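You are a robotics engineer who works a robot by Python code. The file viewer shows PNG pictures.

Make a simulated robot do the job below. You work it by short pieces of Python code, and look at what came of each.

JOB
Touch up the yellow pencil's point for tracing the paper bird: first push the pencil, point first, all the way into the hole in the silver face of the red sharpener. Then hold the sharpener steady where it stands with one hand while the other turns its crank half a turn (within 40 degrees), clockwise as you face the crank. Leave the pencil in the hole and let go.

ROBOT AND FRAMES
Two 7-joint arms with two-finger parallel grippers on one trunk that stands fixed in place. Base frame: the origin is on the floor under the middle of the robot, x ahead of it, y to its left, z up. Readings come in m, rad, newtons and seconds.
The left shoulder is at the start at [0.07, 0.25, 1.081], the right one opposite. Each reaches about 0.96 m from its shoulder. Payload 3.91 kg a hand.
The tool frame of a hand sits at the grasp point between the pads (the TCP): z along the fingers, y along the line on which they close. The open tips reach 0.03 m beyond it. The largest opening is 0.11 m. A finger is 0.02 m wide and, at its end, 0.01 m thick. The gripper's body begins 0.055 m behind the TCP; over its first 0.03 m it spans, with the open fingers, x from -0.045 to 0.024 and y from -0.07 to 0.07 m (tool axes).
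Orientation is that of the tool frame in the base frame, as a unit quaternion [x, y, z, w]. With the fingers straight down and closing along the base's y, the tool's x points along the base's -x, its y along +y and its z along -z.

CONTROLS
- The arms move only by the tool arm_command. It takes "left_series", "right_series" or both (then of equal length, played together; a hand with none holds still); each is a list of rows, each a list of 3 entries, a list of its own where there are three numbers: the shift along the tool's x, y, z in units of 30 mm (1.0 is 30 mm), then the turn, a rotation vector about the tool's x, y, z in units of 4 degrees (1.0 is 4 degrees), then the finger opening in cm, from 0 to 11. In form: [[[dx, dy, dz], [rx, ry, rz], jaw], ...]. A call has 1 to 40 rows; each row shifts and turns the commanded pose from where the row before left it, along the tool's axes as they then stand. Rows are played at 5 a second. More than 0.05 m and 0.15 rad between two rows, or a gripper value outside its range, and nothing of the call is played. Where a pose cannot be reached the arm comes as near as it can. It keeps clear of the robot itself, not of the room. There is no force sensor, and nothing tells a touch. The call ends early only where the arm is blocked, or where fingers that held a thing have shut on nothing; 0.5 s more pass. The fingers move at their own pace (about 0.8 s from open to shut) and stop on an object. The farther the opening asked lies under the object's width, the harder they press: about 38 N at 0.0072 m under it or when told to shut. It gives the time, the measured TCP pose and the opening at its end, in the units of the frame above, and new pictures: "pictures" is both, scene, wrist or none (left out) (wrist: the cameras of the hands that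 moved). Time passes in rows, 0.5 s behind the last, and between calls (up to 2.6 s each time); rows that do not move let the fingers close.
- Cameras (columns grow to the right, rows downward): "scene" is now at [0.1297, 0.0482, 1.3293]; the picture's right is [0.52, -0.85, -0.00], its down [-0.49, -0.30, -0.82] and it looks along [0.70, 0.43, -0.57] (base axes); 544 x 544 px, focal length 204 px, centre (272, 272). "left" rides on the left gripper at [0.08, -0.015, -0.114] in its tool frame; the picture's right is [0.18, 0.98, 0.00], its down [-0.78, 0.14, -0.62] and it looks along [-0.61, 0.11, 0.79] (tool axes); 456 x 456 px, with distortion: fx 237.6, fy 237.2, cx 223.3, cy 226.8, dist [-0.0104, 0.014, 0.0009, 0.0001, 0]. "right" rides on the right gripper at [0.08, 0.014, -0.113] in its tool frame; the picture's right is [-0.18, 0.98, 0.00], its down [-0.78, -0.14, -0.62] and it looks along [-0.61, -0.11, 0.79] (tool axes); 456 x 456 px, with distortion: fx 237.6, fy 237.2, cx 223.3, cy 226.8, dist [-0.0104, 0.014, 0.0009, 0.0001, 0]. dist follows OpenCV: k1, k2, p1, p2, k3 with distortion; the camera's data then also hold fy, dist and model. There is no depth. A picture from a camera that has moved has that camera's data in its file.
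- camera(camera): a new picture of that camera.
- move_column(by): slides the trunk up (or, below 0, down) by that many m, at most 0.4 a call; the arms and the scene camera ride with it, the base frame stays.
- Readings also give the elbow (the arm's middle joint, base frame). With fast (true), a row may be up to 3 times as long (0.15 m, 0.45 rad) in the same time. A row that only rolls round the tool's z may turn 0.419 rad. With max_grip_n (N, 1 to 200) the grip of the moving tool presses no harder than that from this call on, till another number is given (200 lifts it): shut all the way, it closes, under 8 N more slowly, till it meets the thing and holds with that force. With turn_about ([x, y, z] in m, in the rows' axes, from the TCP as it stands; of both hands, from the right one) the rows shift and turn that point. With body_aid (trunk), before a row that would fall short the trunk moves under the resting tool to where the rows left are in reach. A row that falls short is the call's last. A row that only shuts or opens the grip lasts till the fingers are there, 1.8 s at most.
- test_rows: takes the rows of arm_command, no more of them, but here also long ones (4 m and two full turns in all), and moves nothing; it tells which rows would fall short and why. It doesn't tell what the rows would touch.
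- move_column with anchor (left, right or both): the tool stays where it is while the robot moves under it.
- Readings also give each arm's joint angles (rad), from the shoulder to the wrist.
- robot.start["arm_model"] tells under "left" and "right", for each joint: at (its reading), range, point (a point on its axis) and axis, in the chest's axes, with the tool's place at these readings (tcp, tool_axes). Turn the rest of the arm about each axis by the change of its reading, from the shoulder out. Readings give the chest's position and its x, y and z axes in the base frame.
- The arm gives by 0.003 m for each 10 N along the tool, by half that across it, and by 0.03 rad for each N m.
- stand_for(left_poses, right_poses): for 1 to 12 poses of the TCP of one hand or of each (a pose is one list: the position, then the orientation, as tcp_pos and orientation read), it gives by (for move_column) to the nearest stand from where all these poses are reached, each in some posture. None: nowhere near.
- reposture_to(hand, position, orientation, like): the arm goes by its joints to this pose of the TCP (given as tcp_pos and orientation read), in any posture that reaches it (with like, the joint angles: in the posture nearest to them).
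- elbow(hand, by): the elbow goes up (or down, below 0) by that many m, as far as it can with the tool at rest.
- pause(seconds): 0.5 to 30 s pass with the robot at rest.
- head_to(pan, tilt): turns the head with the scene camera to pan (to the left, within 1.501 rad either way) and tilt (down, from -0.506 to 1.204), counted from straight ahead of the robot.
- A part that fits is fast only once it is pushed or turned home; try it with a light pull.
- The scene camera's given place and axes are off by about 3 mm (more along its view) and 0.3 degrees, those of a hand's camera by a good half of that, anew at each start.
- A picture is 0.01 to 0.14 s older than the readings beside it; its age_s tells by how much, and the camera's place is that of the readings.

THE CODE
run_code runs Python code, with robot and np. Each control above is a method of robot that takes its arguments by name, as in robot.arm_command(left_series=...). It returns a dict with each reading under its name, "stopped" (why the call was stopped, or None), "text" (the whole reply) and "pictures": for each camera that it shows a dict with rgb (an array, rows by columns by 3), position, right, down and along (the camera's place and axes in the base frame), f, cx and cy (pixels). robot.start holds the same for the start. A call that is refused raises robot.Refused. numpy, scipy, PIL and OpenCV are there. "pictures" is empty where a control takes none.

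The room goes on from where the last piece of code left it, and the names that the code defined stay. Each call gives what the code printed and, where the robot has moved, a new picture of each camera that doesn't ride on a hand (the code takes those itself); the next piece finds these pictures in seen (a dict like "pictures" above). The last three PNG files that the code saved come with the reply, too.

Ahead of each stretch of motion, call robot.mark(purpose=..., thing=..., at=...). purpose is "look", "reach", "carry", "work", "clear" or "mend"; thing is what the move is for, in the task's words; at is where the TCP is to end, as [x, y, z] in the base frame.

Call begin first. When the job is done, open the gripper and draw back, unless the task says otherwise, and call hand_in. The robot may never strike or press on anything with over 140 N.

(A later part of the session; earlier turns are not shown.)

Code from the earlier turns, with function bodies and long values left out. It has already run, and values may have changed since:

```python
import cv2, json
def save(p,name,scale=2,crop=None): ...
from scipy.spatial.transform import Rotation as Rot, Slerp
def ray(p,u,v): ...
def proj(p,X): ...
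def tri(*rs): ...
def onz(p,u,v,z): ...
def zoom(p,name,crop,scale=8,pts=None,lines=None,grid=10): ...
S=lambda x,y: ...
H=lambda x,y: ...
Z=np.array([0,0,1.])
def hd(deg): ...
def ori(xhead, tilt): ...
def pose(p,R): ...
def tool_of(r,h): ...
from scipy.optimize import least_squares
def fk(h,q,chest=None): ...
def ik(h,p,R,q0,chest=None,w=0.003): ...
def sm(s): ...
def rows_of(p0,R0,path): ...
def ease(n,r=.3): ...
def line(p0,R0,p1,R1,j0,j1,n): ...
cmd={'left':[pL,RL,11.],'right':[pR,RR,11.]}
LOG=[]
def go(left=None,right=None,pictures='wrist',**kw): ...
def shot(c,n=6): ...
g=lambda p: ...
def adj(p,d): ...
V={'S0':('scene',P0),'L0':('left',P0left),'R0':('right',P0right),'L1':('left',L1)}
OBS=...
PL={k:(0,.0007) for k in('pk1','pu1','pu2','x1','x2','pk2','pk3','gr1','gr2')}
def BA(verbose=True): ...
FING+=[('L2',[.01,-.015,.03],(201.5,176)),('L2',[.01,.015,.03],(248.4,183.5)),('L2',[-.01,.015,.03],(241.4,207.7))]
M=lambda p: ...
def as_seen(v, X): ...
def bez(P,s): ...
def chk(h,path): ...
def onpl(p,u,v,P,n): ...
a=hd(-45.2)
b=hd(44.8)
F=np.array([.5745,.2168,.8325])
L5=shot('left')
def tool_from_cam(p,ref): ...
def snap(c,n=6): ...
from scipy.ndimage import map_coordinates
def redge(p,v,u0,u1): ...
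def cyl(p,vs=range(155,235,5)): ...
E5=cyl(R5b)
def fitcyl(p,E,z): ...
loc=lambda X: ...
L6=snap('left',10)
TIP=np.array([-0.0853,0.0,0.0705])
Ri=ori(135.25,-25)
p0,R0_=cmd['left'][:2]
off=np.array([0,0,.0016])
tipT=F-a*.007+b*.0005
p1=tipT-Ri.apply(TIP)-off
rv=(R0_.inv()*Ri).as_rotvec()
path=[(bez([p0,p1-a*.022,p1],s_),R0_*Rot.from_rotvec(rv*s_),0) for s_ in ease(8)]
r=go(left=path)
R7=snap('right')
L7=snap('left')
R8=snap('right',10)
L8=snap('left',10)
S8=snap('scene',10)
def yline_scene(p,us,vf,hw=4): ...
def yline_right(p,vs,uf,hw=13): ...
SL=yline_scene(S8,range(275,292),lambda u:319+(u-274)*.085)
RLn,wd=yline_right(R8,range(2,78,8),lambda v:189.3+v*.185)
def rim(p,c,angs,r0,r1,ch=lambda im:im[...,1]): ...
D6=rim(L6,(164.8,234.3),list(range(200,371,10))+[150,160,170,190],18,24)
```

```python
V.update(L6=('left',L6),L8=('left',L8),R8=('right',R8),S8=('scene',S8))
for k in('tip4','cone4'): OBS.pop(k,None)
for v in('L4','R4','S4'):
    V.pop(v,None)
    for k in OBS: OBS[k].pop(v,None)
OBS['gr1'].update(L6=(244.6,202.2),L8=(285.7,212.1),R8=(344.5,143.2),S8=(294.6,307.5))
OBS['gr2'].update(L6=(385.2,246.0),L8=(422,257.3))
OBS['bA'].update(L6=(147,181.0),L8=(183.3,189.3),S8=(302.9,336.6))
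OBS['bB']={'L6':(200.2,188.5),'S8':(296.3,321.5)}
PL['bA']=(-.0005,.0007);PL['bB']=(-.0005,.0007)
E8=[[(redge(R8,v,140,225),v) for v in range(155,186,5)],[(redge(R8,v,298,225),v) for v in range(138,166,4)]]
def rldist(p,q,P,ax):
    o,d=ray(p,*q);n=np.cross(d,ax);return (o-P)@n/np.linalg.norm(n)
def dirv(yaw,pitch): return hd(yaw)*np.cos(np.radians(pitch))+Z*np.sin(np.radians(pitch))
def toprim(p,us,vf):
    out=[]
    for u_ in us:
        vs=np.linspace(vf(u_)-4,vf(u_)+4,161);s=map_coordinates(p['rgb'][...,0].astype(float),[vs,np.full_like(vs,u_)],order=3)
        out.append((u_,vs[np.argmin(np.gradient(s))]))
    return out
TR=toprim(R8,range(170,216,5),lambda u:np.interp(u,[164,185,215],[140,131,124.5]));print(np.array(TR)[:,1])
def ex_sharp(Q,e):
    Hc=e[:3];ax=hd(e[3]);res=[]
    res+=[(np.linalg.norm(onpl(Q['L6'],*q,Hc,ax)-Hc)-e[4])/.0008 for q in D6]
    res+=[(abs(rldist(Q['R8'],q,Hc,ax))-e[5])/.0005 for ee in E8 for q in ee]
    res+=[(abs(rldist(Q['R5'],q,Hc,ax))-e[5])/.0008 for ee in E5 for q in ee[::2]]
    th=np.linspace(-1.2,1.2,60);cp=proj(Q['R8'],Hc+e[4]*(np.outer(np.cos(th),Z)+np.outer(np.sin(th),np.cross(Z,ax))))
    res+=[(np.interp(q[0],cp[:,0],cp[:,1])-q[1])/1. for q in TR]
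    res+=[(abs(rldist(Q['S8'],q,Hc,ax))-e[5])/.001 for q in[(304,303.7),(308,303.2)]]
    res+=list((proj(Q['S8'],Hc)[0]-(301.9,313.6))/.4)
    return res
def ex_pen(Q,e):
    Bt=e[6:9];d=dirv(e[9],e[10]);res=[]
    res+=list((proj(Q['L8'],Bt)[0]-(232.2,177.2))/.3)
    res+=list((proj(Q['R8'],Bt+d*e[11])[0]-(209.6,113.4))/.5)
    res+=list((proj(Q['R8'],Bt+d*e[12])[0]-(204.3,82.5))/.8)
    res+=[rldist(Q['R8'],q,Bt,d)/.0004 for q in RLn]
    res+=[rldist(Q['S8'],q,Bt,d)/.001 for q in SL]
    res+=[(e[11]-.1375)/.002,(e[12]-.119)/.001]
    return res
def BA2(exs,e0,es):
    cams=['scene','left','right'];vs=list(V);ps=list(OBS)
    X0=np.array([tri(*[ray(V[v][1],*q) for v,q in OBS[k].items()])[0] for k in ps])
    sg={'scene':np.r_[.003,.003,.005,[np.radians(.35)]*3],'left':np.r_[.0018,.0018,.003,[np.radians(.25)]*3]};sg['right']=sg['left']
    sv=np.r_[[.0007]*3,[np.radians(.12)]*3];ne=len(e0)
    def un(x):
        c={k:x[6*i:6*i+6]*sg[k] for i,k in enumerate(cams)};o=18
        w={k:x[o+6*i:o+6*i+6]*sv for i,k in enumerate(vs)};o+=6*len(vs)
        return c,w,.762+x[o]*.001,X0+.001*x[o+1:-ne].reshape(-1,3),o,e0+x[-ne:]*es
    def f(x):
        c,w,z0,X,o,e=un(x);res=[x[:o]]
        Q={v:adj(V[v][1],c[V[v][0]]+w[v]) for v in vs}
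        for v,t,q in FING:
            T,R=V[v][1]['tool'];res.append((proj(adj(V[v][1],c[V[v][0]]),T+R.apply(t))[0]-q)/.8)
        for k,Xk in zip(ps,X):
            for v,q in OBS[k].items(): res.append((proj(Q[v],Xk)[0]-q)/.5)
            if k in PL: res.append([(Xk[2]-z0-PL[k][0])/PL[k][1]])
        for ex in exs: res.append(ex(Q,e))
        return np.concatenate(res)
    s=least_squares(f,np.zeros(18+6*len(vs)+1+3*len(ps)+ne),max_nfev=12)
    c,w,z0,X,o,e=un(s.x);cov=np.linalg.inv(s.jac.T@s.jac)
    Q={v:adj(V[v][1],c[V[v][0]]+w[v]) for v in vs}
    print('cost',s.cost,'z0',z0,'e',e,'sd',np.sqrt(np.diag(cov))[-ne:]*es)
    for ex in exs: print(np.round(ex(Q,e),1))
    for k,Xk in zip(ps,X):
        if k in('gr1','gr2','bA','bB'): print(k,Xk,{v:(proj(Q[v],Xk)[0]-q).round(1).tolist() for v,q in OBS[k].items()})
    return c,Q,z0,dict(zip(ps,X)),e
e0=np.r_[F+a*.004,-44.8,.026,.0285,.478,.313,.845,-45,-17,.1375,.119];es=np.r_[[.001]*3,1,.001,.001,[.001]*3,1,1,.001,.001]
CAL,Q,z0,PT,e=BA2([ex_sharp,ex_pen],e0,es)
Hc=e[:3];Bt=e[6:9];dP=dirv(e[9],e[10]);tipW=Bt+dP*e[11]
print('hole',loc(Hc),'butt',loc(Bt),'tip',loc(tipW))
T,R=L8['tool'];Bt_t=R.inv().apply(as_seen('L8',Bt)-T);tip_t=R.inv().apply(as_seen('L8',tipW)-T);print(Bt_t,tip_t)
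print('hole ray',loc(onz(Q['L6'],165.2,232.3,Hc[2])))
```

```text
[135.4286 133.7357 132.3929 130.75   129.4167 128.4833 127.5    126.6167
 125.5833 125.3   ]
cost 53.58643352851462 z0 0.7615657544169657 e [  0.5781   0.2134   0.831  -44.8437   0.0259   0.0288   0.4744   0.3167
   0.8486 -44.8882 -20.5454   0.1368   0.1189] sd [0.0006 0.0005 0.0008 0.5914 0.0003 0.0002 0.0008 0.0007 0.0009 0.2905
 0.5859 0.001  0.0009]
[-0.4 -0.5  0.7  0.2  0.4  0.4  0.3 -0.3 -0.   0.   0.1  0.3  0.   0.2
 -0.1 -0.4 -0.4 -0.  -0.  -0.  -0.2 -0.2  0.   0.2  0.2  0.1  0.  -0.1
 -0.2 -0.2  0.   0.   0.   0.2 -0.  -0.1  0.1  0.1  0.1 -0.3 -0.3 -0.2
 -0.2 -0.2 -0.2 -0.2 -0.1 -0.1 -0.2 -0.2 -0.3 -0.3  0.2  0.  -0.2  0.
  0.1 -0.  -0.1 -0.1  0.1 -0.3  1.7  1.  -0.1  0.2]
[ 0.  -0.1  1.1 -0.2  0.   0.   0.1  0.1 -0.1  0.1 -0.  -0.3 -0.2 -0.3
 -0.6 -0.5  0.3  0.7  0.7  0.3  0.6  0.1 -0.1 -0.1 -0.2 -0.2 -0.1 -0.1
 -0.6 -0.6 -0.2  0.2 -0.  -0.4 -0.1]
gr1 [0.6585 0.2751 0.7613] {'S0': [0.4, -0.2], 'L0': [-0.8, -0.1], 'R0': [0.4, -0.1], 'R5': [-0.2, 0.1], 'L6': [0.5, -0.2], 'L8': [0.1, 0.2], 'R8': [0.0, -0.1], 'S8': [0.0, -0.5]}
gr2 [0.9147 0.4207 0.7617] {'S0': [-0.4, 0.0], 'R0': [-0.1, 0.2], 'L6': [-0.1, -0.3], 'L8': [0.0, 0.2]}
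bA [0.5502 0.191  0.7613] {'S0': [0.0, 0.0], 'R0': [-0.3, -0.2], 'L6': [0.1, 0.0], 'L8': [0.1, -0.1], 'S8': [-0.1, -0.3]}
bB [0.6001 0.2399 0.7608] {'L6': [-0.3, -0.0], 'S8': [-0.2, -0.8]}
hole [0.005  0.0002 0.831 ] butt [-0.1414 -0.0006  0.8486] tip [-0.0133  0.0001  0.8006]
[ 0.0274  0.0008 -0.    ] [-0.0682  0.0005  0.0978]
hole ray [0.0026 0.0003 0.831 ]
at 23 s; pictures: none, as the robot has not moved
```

```python
ax=hd(e[3]);bx=np.cross(Z,ax)
p0,R0_=cmd['left'][:2]
dR=Rot.align_vectors([ax],[dP])[0];print(np.degrees(dR.as_rotvec()))
tip0=p0+R0_.apply(tip_t);dtip=(Hc-ax*.011)-tipW
path=[]
for s_ in ease(7):
    R=Rot.from_rotvec(dR.as_rotvec()*s_)*R0_;path.append((tip0+dtip*s_-R.apply(tip_t),R,0))
chk('left',path)
robot.mark(purpose='mend',thing='yellow pencil',at=list(map(float,path[-1][0])))
r=go(left=path)
save(snap('right'),'a.png',2);save(snap('left'),'b.png',2)
```

```text
[-14.4881 -14.5674   0.0426]
7 max step 0.0027014573357922464 max turn 0.07310962428487781 every row is in reach
left tcp [0.4886 0.3047 0.8492] err mm [-0.1794  2.2518  1.3514] rot err deg [ 0.2857  0.1046 -0.0967] w 0.0061 q [1.48, 1.473, -1.778, 2.265, 1.318, -0.557, 0.063]
t 24.6 stopped None chest [0.0043, 0.0021, 1.0801]
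at 25 s; pictures: scene, a.png, b.png
```

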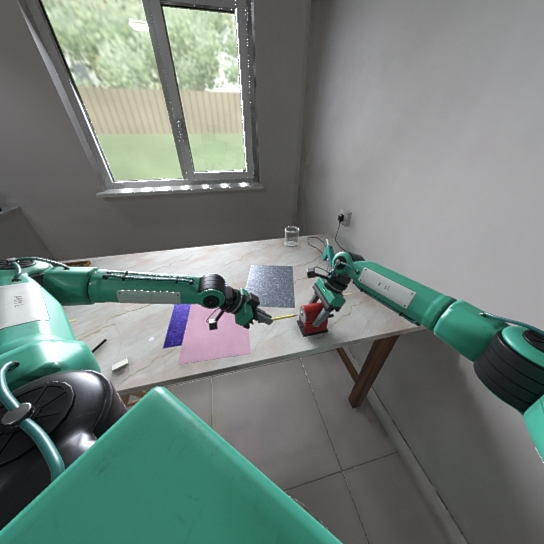

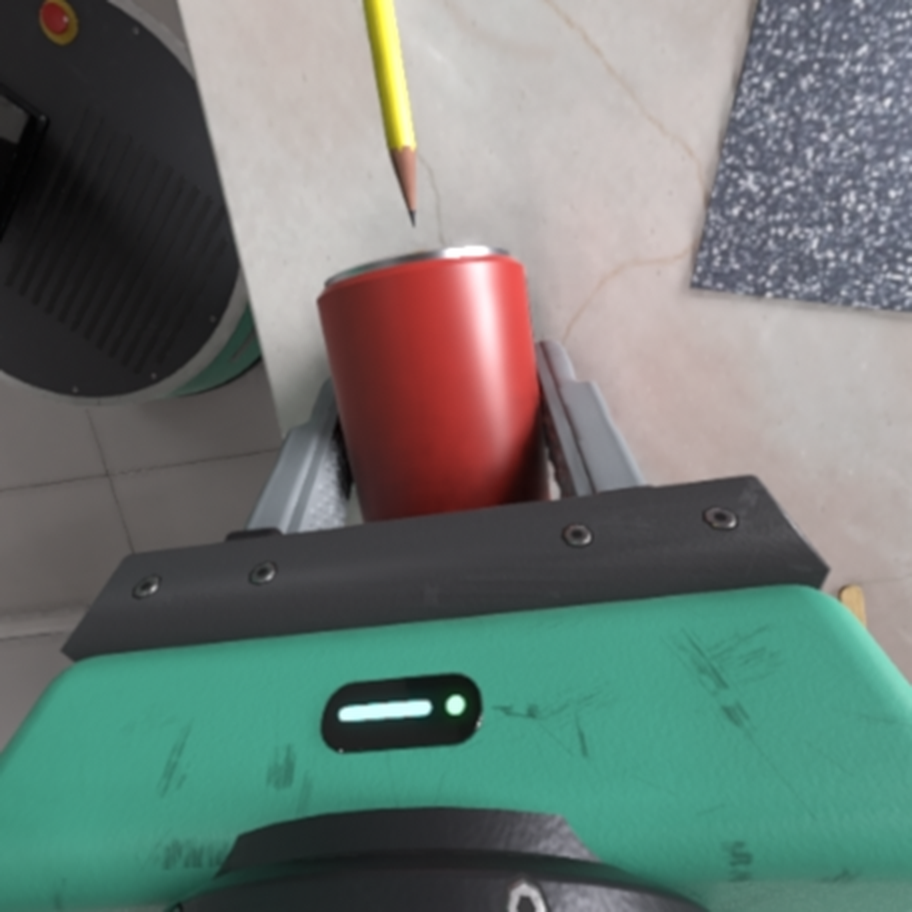

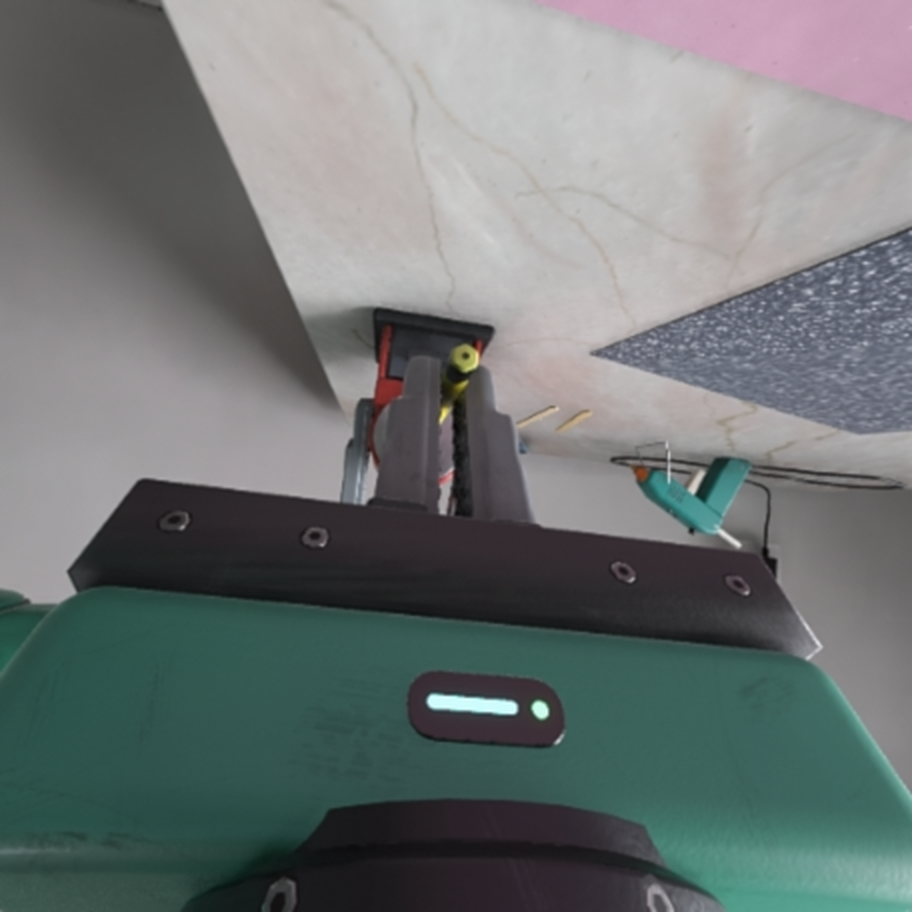

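```python
R9=snap('right',10);L9=snap('left',10);S9=snap('scene',10)
def like(p,q):
    o=dict(q);o['rgb']=p['rgb'];return o
print(cv2.phaseCorrelate(g(R8)[0:150,280:450],g(R9)[0:150,280:450]),cv2.phaseCorrelate(g(S8)[340:420,200:400],g(S9)[340:420,200:400]))
axis=[Hc-ax*.15,Hc]
zoom(like(S9,Q['S8']),'a.png',(250,295,325,340),14,lines=[axis],pts=[Hc])
zoom(like(R9,Q['R8']),'c.png',(160,0,260,140),7,lines=[[Hc-ax*.08,Hc]],pts=[Hc,Hc-ax*.011])
p=adj(L9,CAL['left']);T,R=L9['tool'];th=np.linspace(0,2*np.pi,50)
zoom(p,'b.png',(170,145,310,255),7,lines=[Hc+e[4]*(np.outer(np.cos(th),Z)+np.outer(np.sin(th),bx))],pts=[Hc,T+R.apply(tip_t),T+R.apply(Bt_t),PT['bA'],PT['bB'],PT['gr1']])
q=proj(Q['S8'],np.array(axis));vf=lambda u:np.interp(u,q[:,0],q[:,1])
SL9=yline_scene(S9,range(275,291),vf);print([round(v-vf(u_),2) for u_,v in SL9])
print([round(onpl(Q['S8'],*s_,Hc,bx)[2],4) for s_ in SL9])
print(loc(T+R.apply(tip_t)),loc(T+R.apply(Bt_t)))
```

```text
((-0.18768698183728816, 0.0971430755230358), 0.9893774163987902) ((-0.006003754325064392, 0.0358159692980351), 0.9844390652179718)
[np.float64(-0.05), np.float64(0.2), np.float64(0.01), np.float64(-0.04), np.float64(-0.06), np.float64(-0.09), np.float64(-0.02), np.float64(-0.01), np.float64(-0.09), np.float64(-0.03), np.float64(-0.15), np.float64(-0.02), np.float64(-0.09), np.float64(-0.03), np.float64(-0.13), np.float64(-0.01)]
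[np.float64(0.8313), np.float64(0.8301), np.float64(0.831), np.float64(0.8312), np.float64(0.8313), np.float64(0.8315), np.float64(0.8311), np.float64(0.8311), np.float64(0.8315), np.float64(0.8312), np.float64(0.8317), np.float64(0.8311), np.float64(0.8315), np.float64(0.8312), np.float64(0.8316), np.float64(0.8311)]
[-0.0063  0.      0.8302] [-0.143  -0.0005  0.8309]
at 25 s; pictures: a.png, c.png, b.png
```

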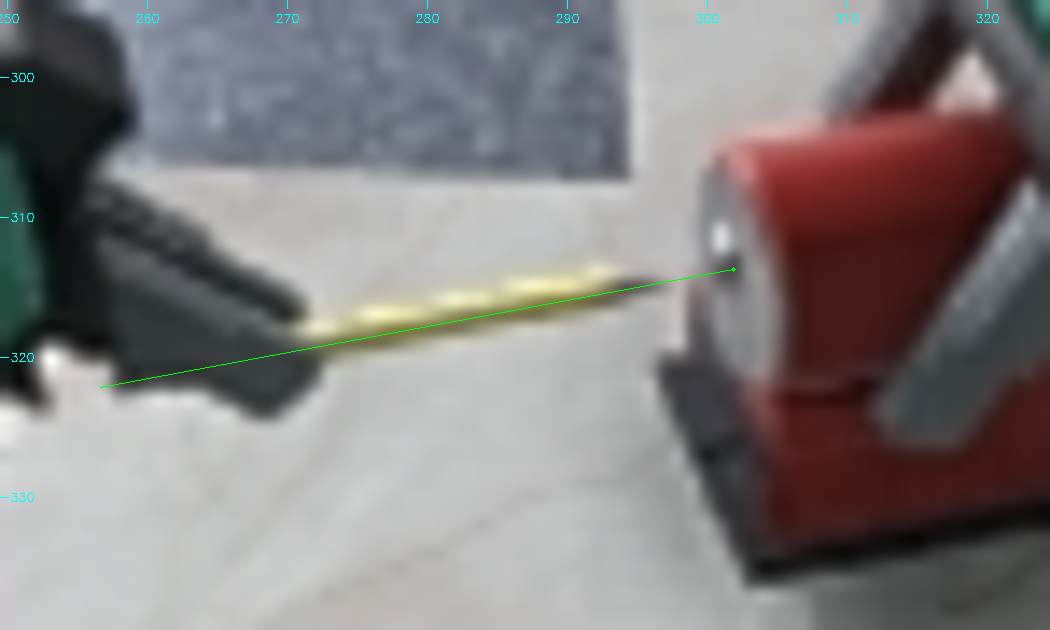

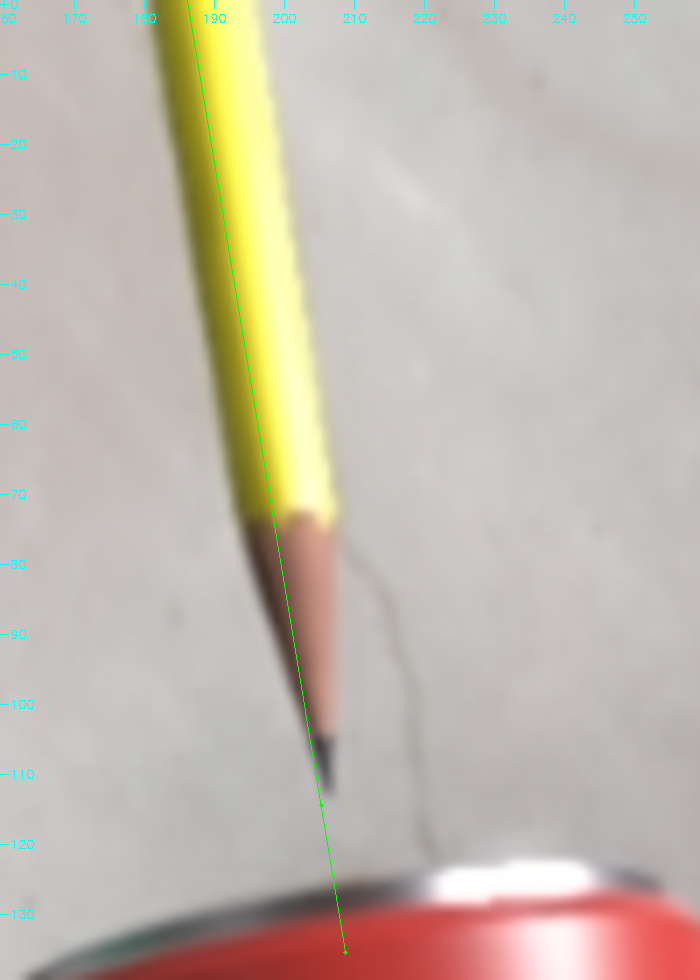

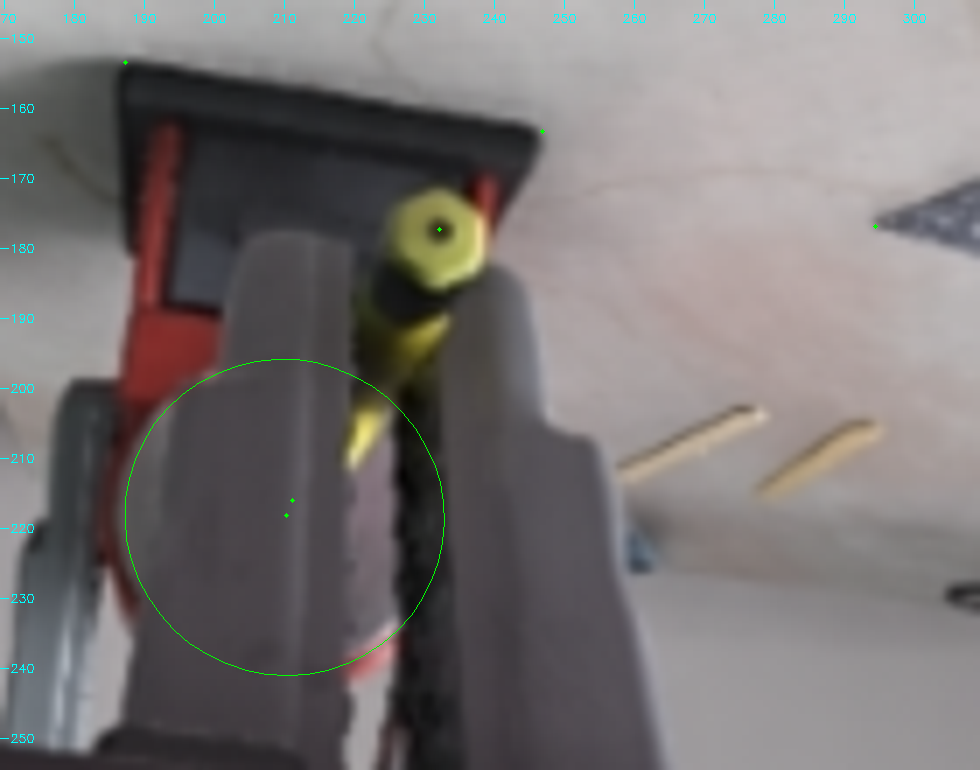

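```python
p0,Rin=cmd['left'][:2]
pS=p0-bx*.001+Z*.0004   # aligned start; point 11.7 mm before the face
at=lambda depth:pS+ax*(.0117+depth)
robot.mark(purpose='work',thing='yellow pencil',at=list(map(float,at(.03))))
r=go(left=[(at(d),Rin,0) for d in(-.010,-.006,-.001,.004,.009,.014,.019,.024,.028,.030)])
def status():
    T,R=tool_of(LOG[-1],'left');t=T+R.apply(tip_t)-Hc
    print('point depth by reading',t@ax,'side',t@bx,'up',t[2],'right tcp',loc(tool_of(LOG[-1],'right')[0]))
    Rn=snap('right');Ln=snap('left');Sn=snap('scene')
    print('right view shift',cv2.phaseCorrelate(g(R9)[0:150,300:450],g(Rn)[0:150,300:450]))
    zoom(like(Rn,Q['R8']),'a.png',(130,0,300,170),5,lines=[[Hc-ax*.08,Hc]])
    zoom(adj(Ln,CAL['left']),'b.png',(160,110,290,255),6,pts=[Ln['tool'][0]+Ln['tool'][1].apply(Bt_t),PT['bA'],PT['bB']])
    zoom(like(Sn,Q['S8']),'c.png',(250,285,340,340),11,lines=[axis])
    return Rn,Ln,Sn
R10,L10,S10=status()
```

```text
left tcp [0.5183 0.2724 0.8512] err mm [0.6591 0.0666 2.9514] rot err deg [ 0.2857  0.1046 -0.0967] w 0.0061 q [1.524, 1.344, -1.808, 2.22, 1.227, -0.569, 0.213]
t 26.9 stopped None chest [0.0046, 0.002, 1.0798]
point depth by reading 0.033410803073529505 side 0.0002973063440779409 up -0.00021319329751456895 right tcp [0.0509 0.0007 0.836 ]
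right view shift ((-0.06496099021676116, 0.1165697820698739), 0.9924837984085083)
at 27 s; pictures: scene, a.png, b.png, c.png
```

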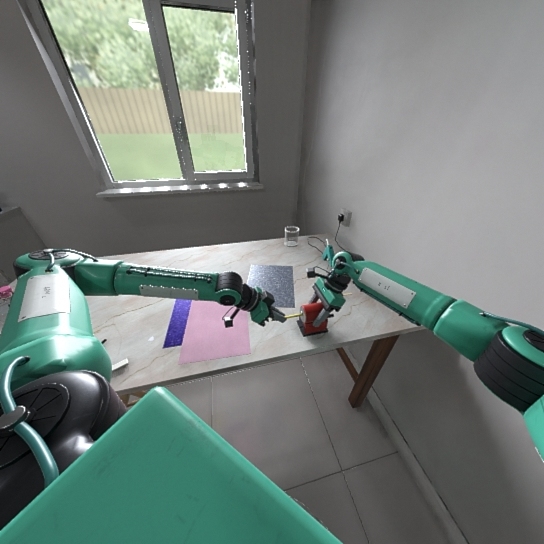

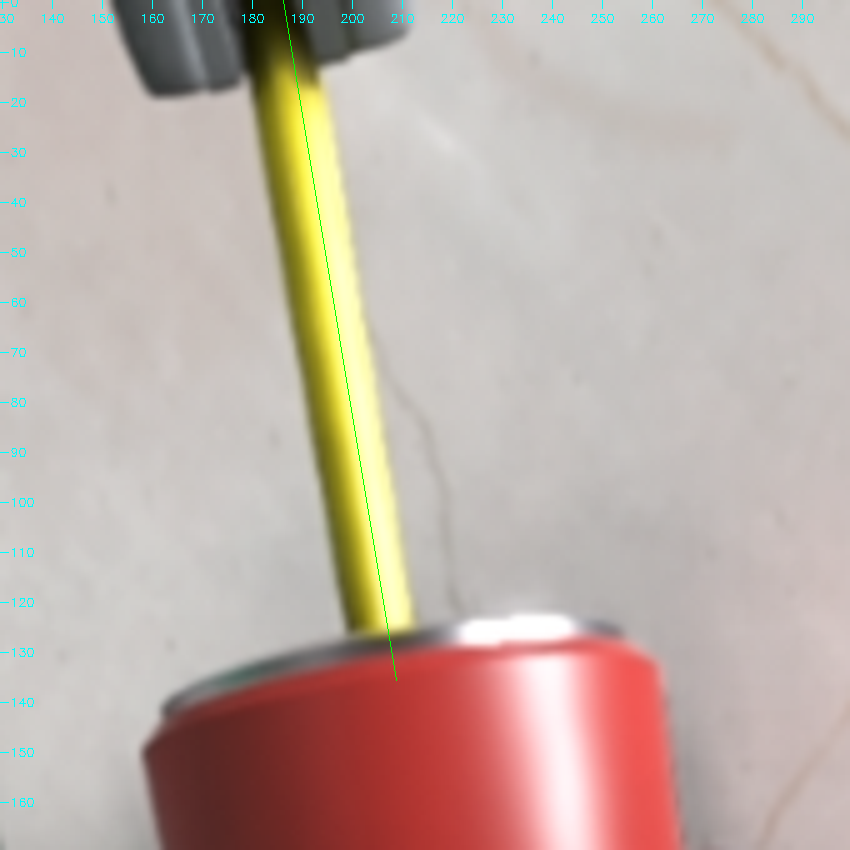

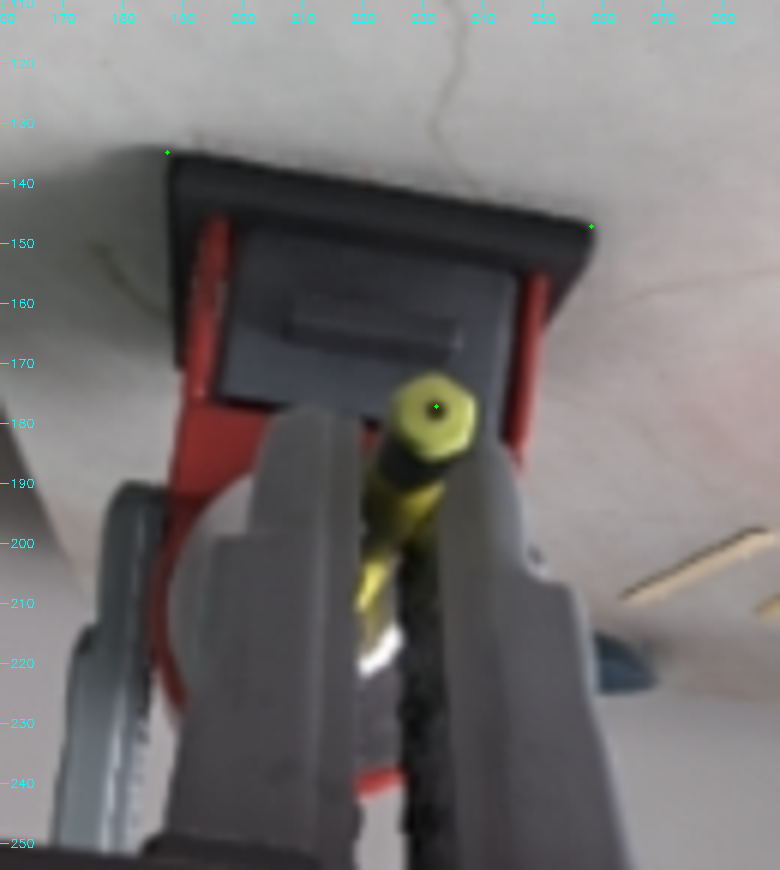

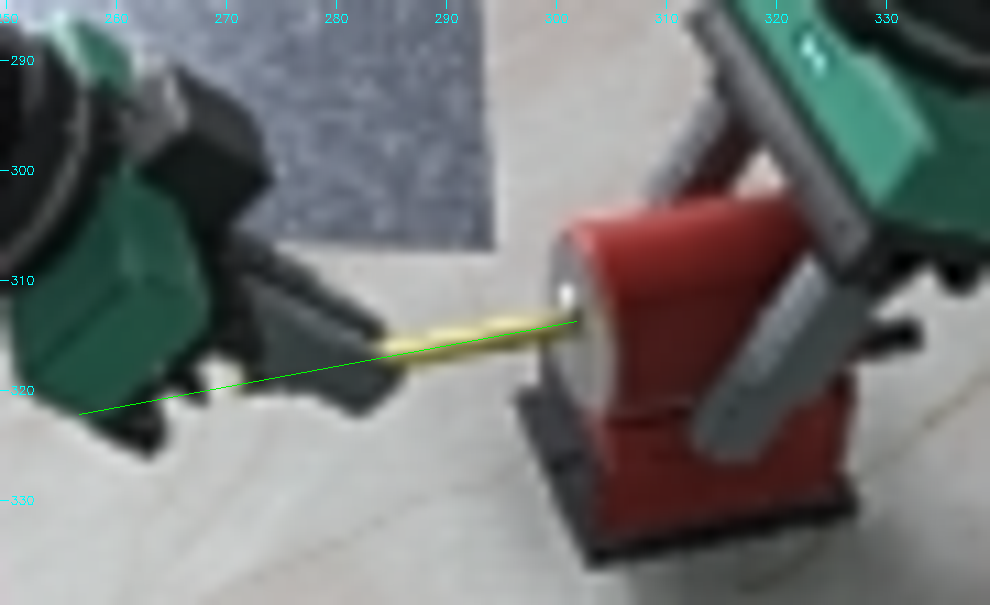

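```python
pS=pS+bx*.0003
robot.mark(purpose='work',thing='yellow pencil',at=list(map(float,at(.044))))
r=go(left=[(at(d),Rin,0) for d in(.033,.037,.041,.044)])
R11,L11,S11=status()
```

```text
left tcp [0.5287 0.263  0.8488] err mm [0.9211 0.3263 0.5514] rot err deg [ 0.2857  0.1046 -0.0967] w 0.0061 q [1.517, 1.302, -1.798, 2.201, 1.203, -0.574, 0.25]
t 28.2 stopped None chest [0.0046, 0.0019, 1.0798]
point depth by reading 0.04741339427155065 side 0.0009662157109575386 up -0.0026131932975145267 right tcp [0.0509 0.0007 0.836 ]
right view shift ((-0.19801648036548158, 0.1178709108616971), 0.9976911005655924)
at 28 s; pictures: scene, a.png, b.png, c.png
```

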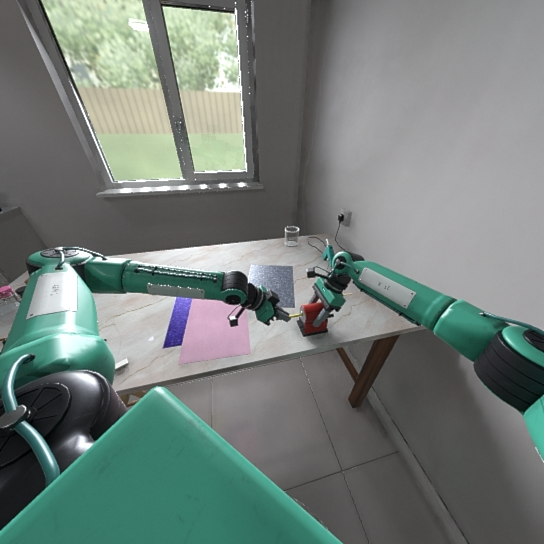

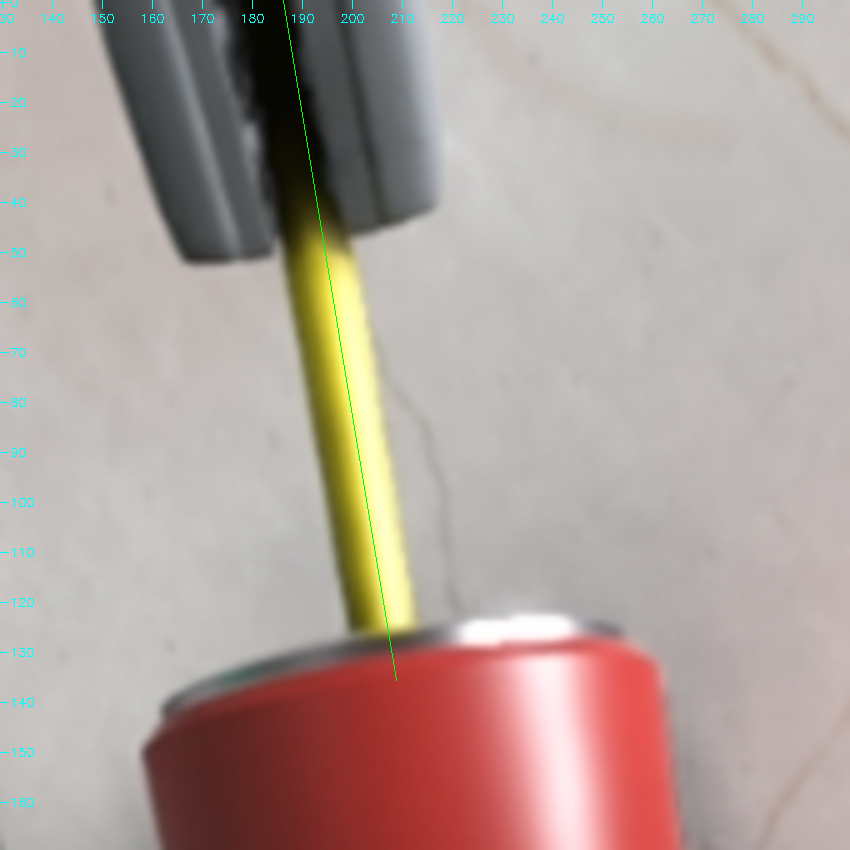

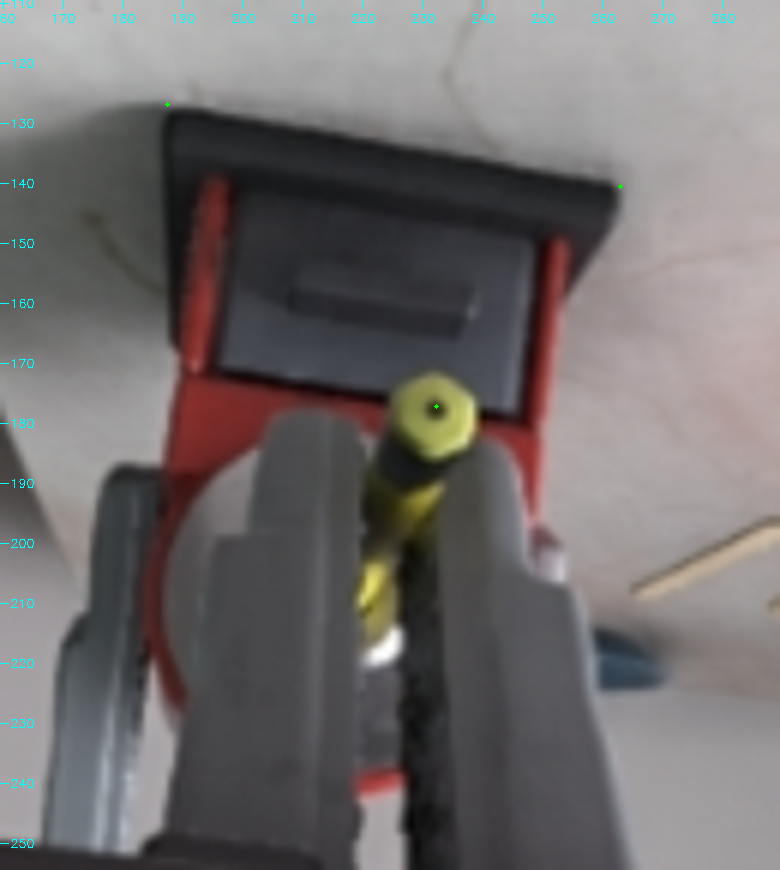

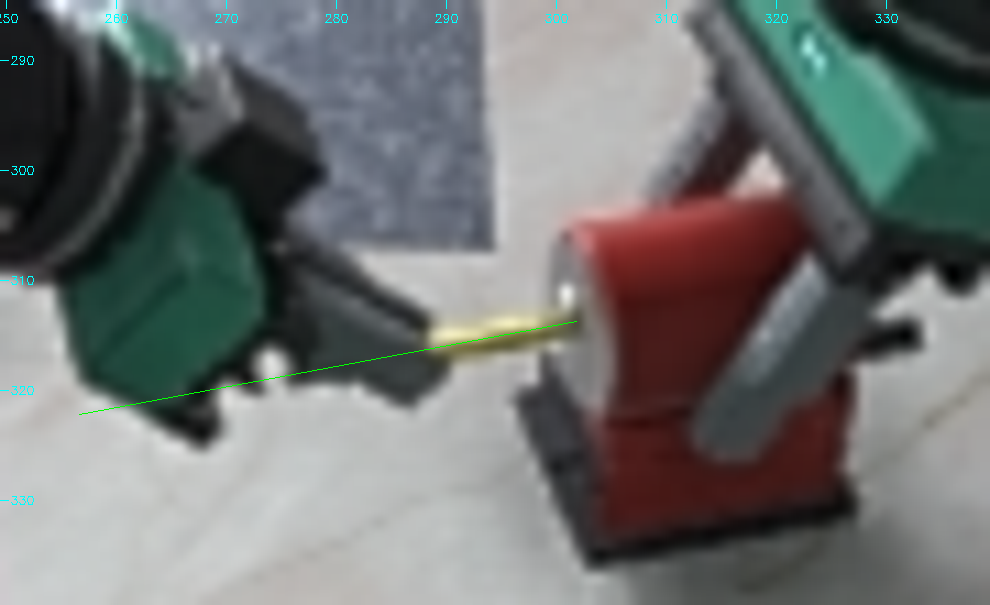

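```python
robot.mark(purpose='work',thing='yellow pencil',at=list(map(float,at(.058))))
r=go(left=[(at(d),Rin,0) for d in(.047,.051,.055,.058)])
R12,L12,S12=status()
```

```text
left tcp [0.5366 0.2547 0.8507] err mm [-1.1054  1.8988  2.4514] rot err deg [ 0.4807  0.3009 -0.0493] w 0.0061 q [1.515, 1.269, -1.789, 2.183, 1.192, -0.59, 0.278]
t 29.2 stopped None chest [0.0044, 0.0023, 1.0798]
point depth by reading 0.05876726176281836 side 0.0007499376908901024 up -0.0012802511202387734 right tcp [0.0513 0.001  0.836 ]
right view shift ((-0.32959416792029117, -0.24595430851206856), 1.0218578114827475)
at 29 s; pictures: scene, a.png, b.png, c.png
```

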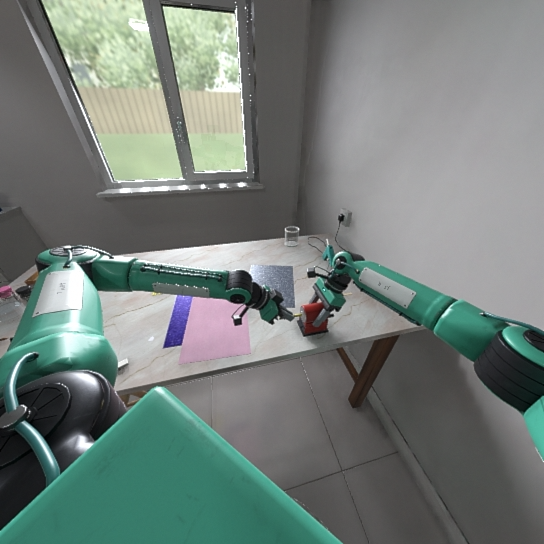

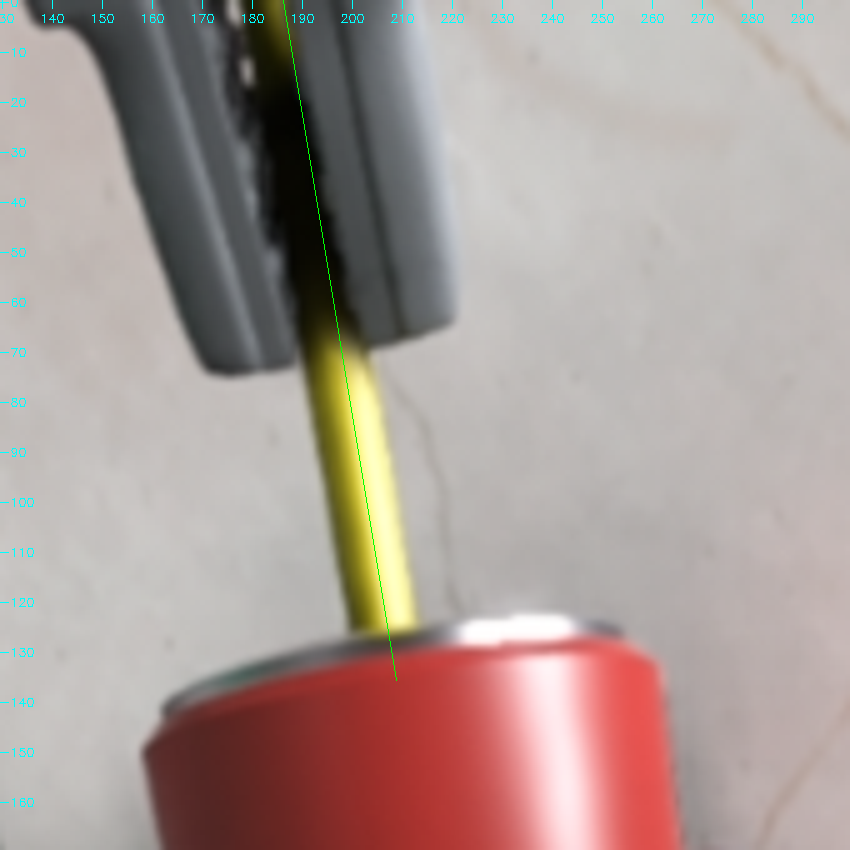

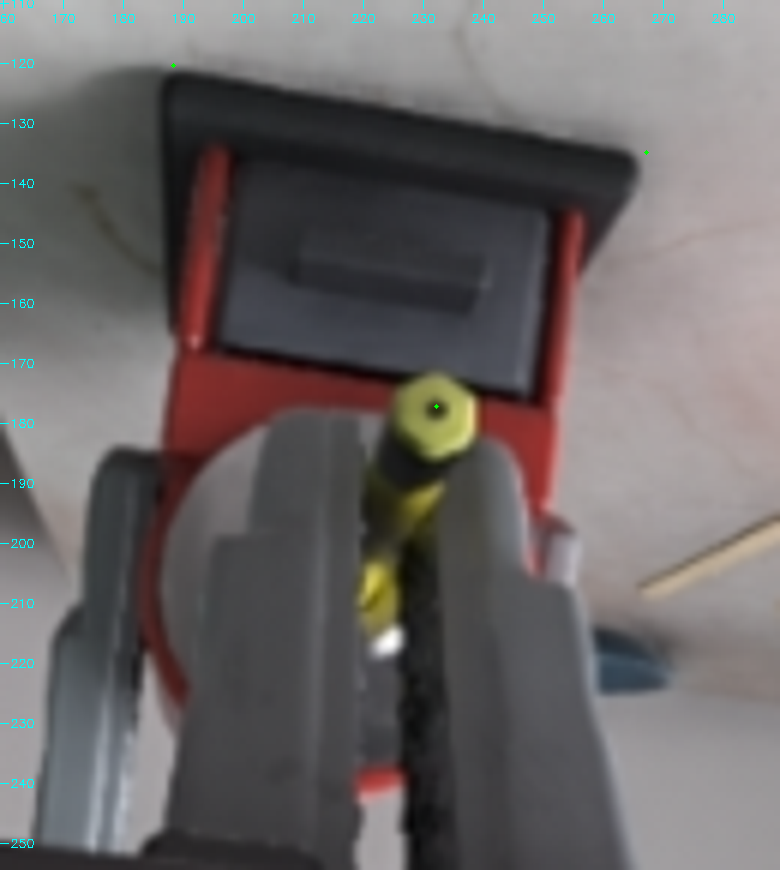

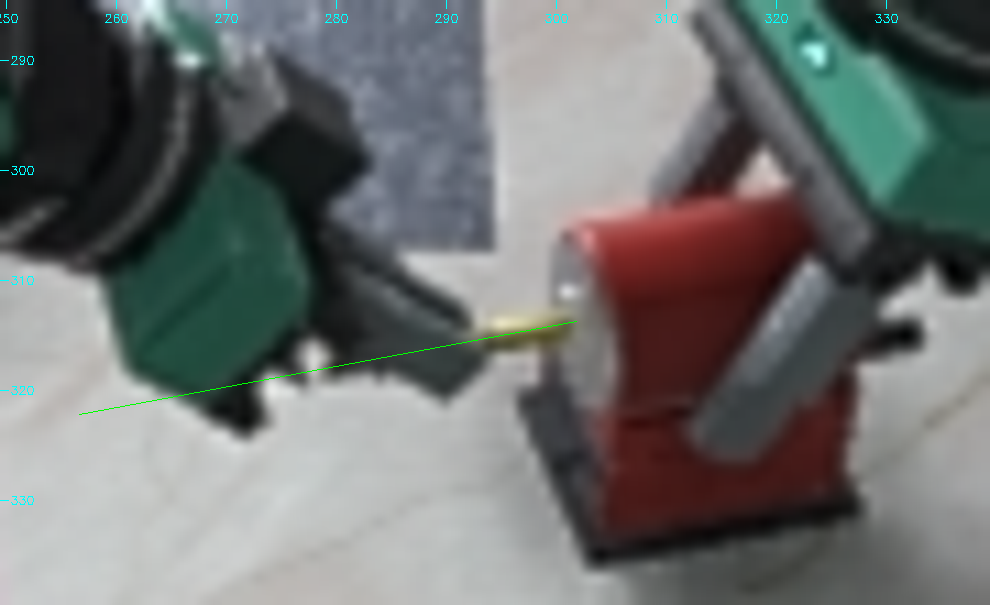

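```python
R12=snap('right')
robot.mark(purpose='work',thing='yellow pencil',at=list(map(float,at(.063))))
r=go(left=[(at(d),Rin,0) for d in(.060,.062,.063)])
R13,L13,S13=status()
def ftip(p,u_=None):
    im=p['rgb'][...,1].astype(float);out=[]
    for u_ in (176,178,180):
        vs=np.linspace(60,110,501);s=map_coordinates(im,[vs,np.full_like(vs,u_)],order=3);out.append(vs[np.argmax(np.gradient(s))])
    return np.round(out,2)
print(ftip(R12),ftip(R13),[np.mean(np.array(toprim(x,range(170,196,5),lambda u:np.interp(u,[164,185,215],[140,131,124.5])))[:,1]) for x in(R8,R12,R13)])
```

```text
left tcp [0.5376 0.2533 0.8494] err mm [-3.6505  4.0247  1.1514] rot err deg [ 0.4807  0.3009 -0.0493] w 0.0061 q [1.511, 1.26, -1.785, 2.18, 1.187, -0.59, 0.286]
t 30.2 stopped None chest [0.0045, 0.0023, 1.0798]
point depth by reading 0.06046354011086676 side 0.00046246636024640175 up -0.0025802511202387413 right tcp [0.0545 0.0011 0.8361]
right view shift ((-0.20389806379829167, -5.666281190613645), 0.8912916444566514)
[74.9 74.6 74.5] [75.3 75.3 74.9] [np.float64(131.70119047619048), np.float64(131.66785714285712), np.float64(131.86785714285713)]
at 30 s; pictures: scene, a.png, b.png, c.png
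```

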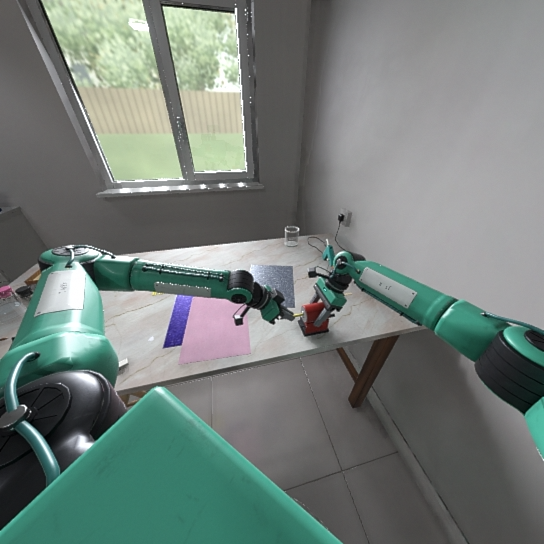

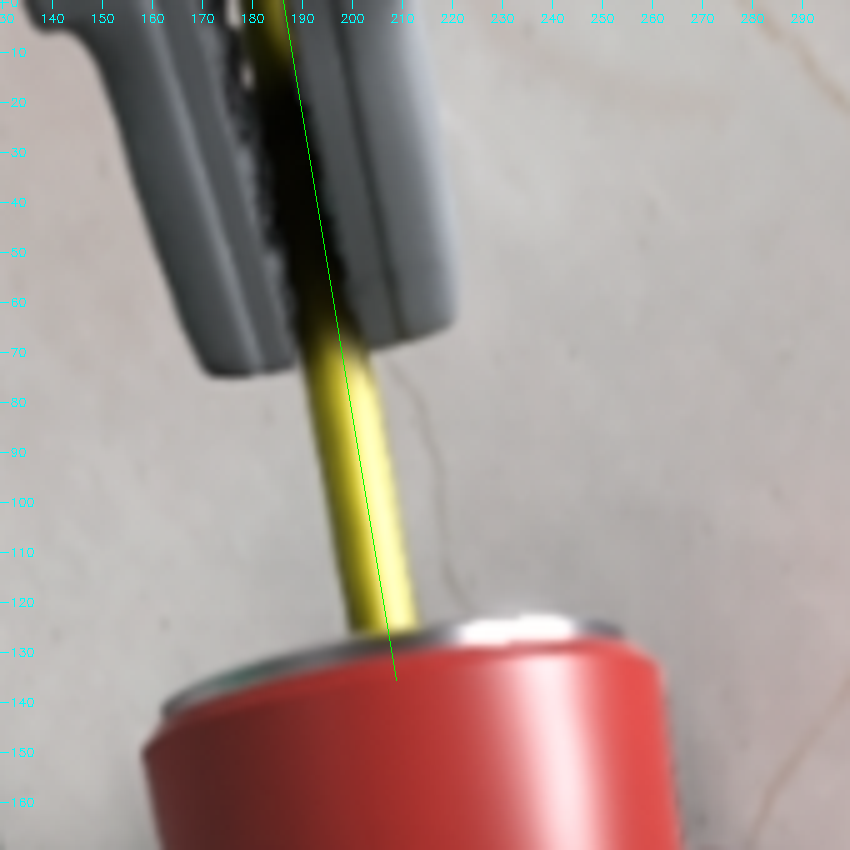

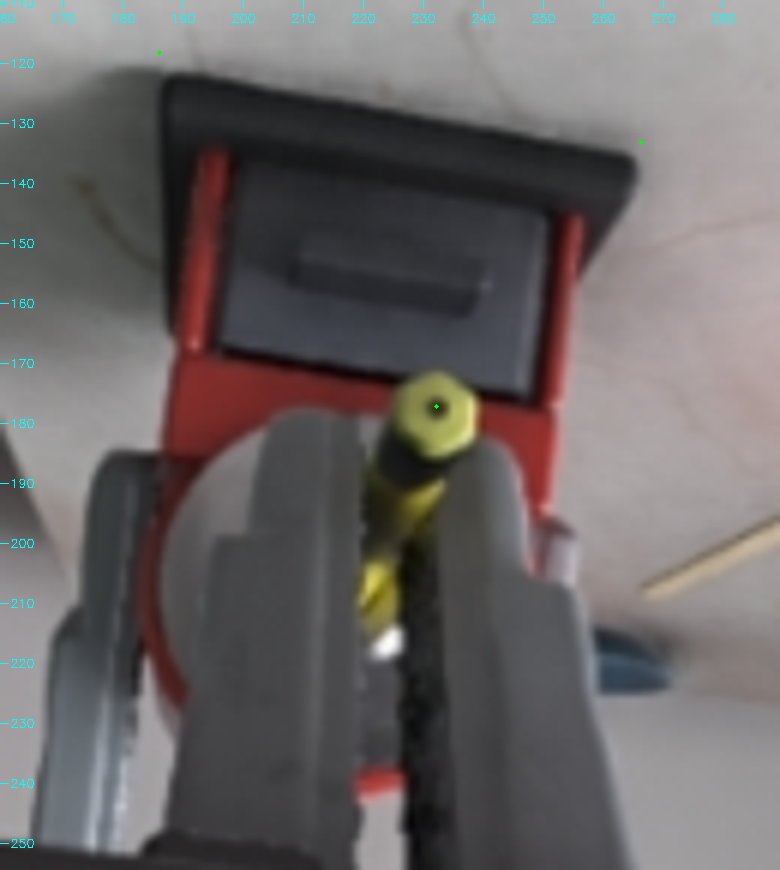

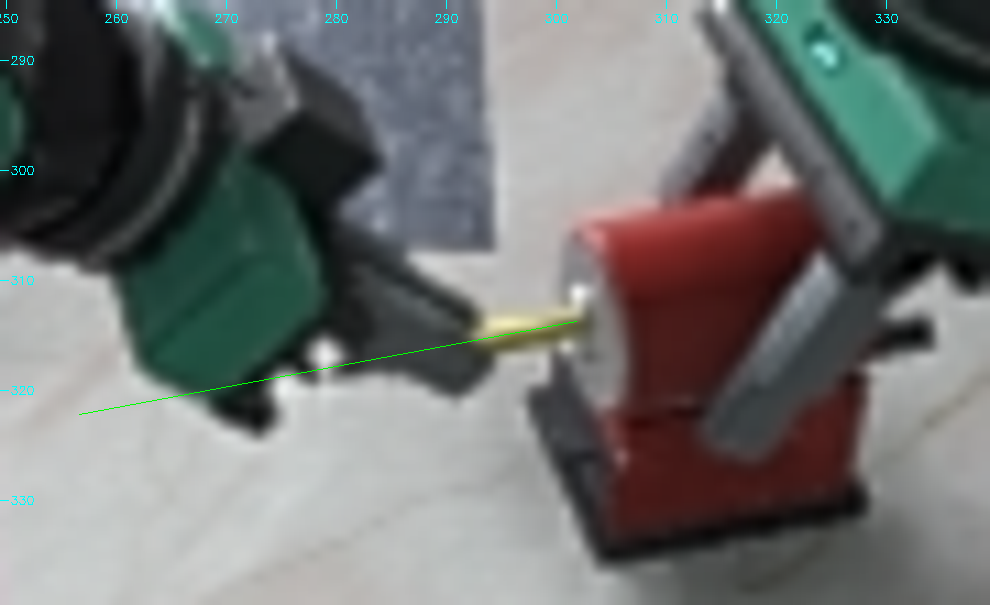

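```python
robot.mark(purpose='clear',thing='yellow pencil',at=list(map(float,at(.058))))
r=go(left=[(at(.0605),Rin,0),(at(.058),Rin,0),(at(.058),Rin,0),(at(.058),Rin,4)])
R14=snap('right');L14=snap('left');save(L14,'b.png',2)
p0,Rh2=cmd['right'][:2];p1=p0+ax*.072+Z*.012
robot.mark(purpose='reach',thing='crank of the red sharpener',at=list(map(float,p1)))
r=go(right=[(p0,Rh2,8)]+line(p0,Rh2,p1,Rh2,8,8,6))
save(snap('right'),'a.png',2)
```

```text
left tcp [0.5366 0.2523 0.8502] err mm [-1.1054 -0.5012  1.9514] rot err deg [ 0.009   0.1041 -0.0641] w 0.0401 q [1.51, 1.271, -1.784, 2.183, 1.194, -0.578, 0.274]
t 31.2 stopped None chest [0.0049, 0.0019, 1.0798]
right tcp [0.6626 0.1297 0.846 ] err mm [-0.5138 -0.3457 -0.5   ] rot err deg [-0.1373  0.0336  0.156 ] w 0.0796 q [1.487, -0.072, -1.585, 0.808, -1.192, 1.471, -1.515]
t 33.2 stopped None chest [0.0049, 0.0019, 1.0798]
at 33 s; pictures: scene, b.png, a.png
```

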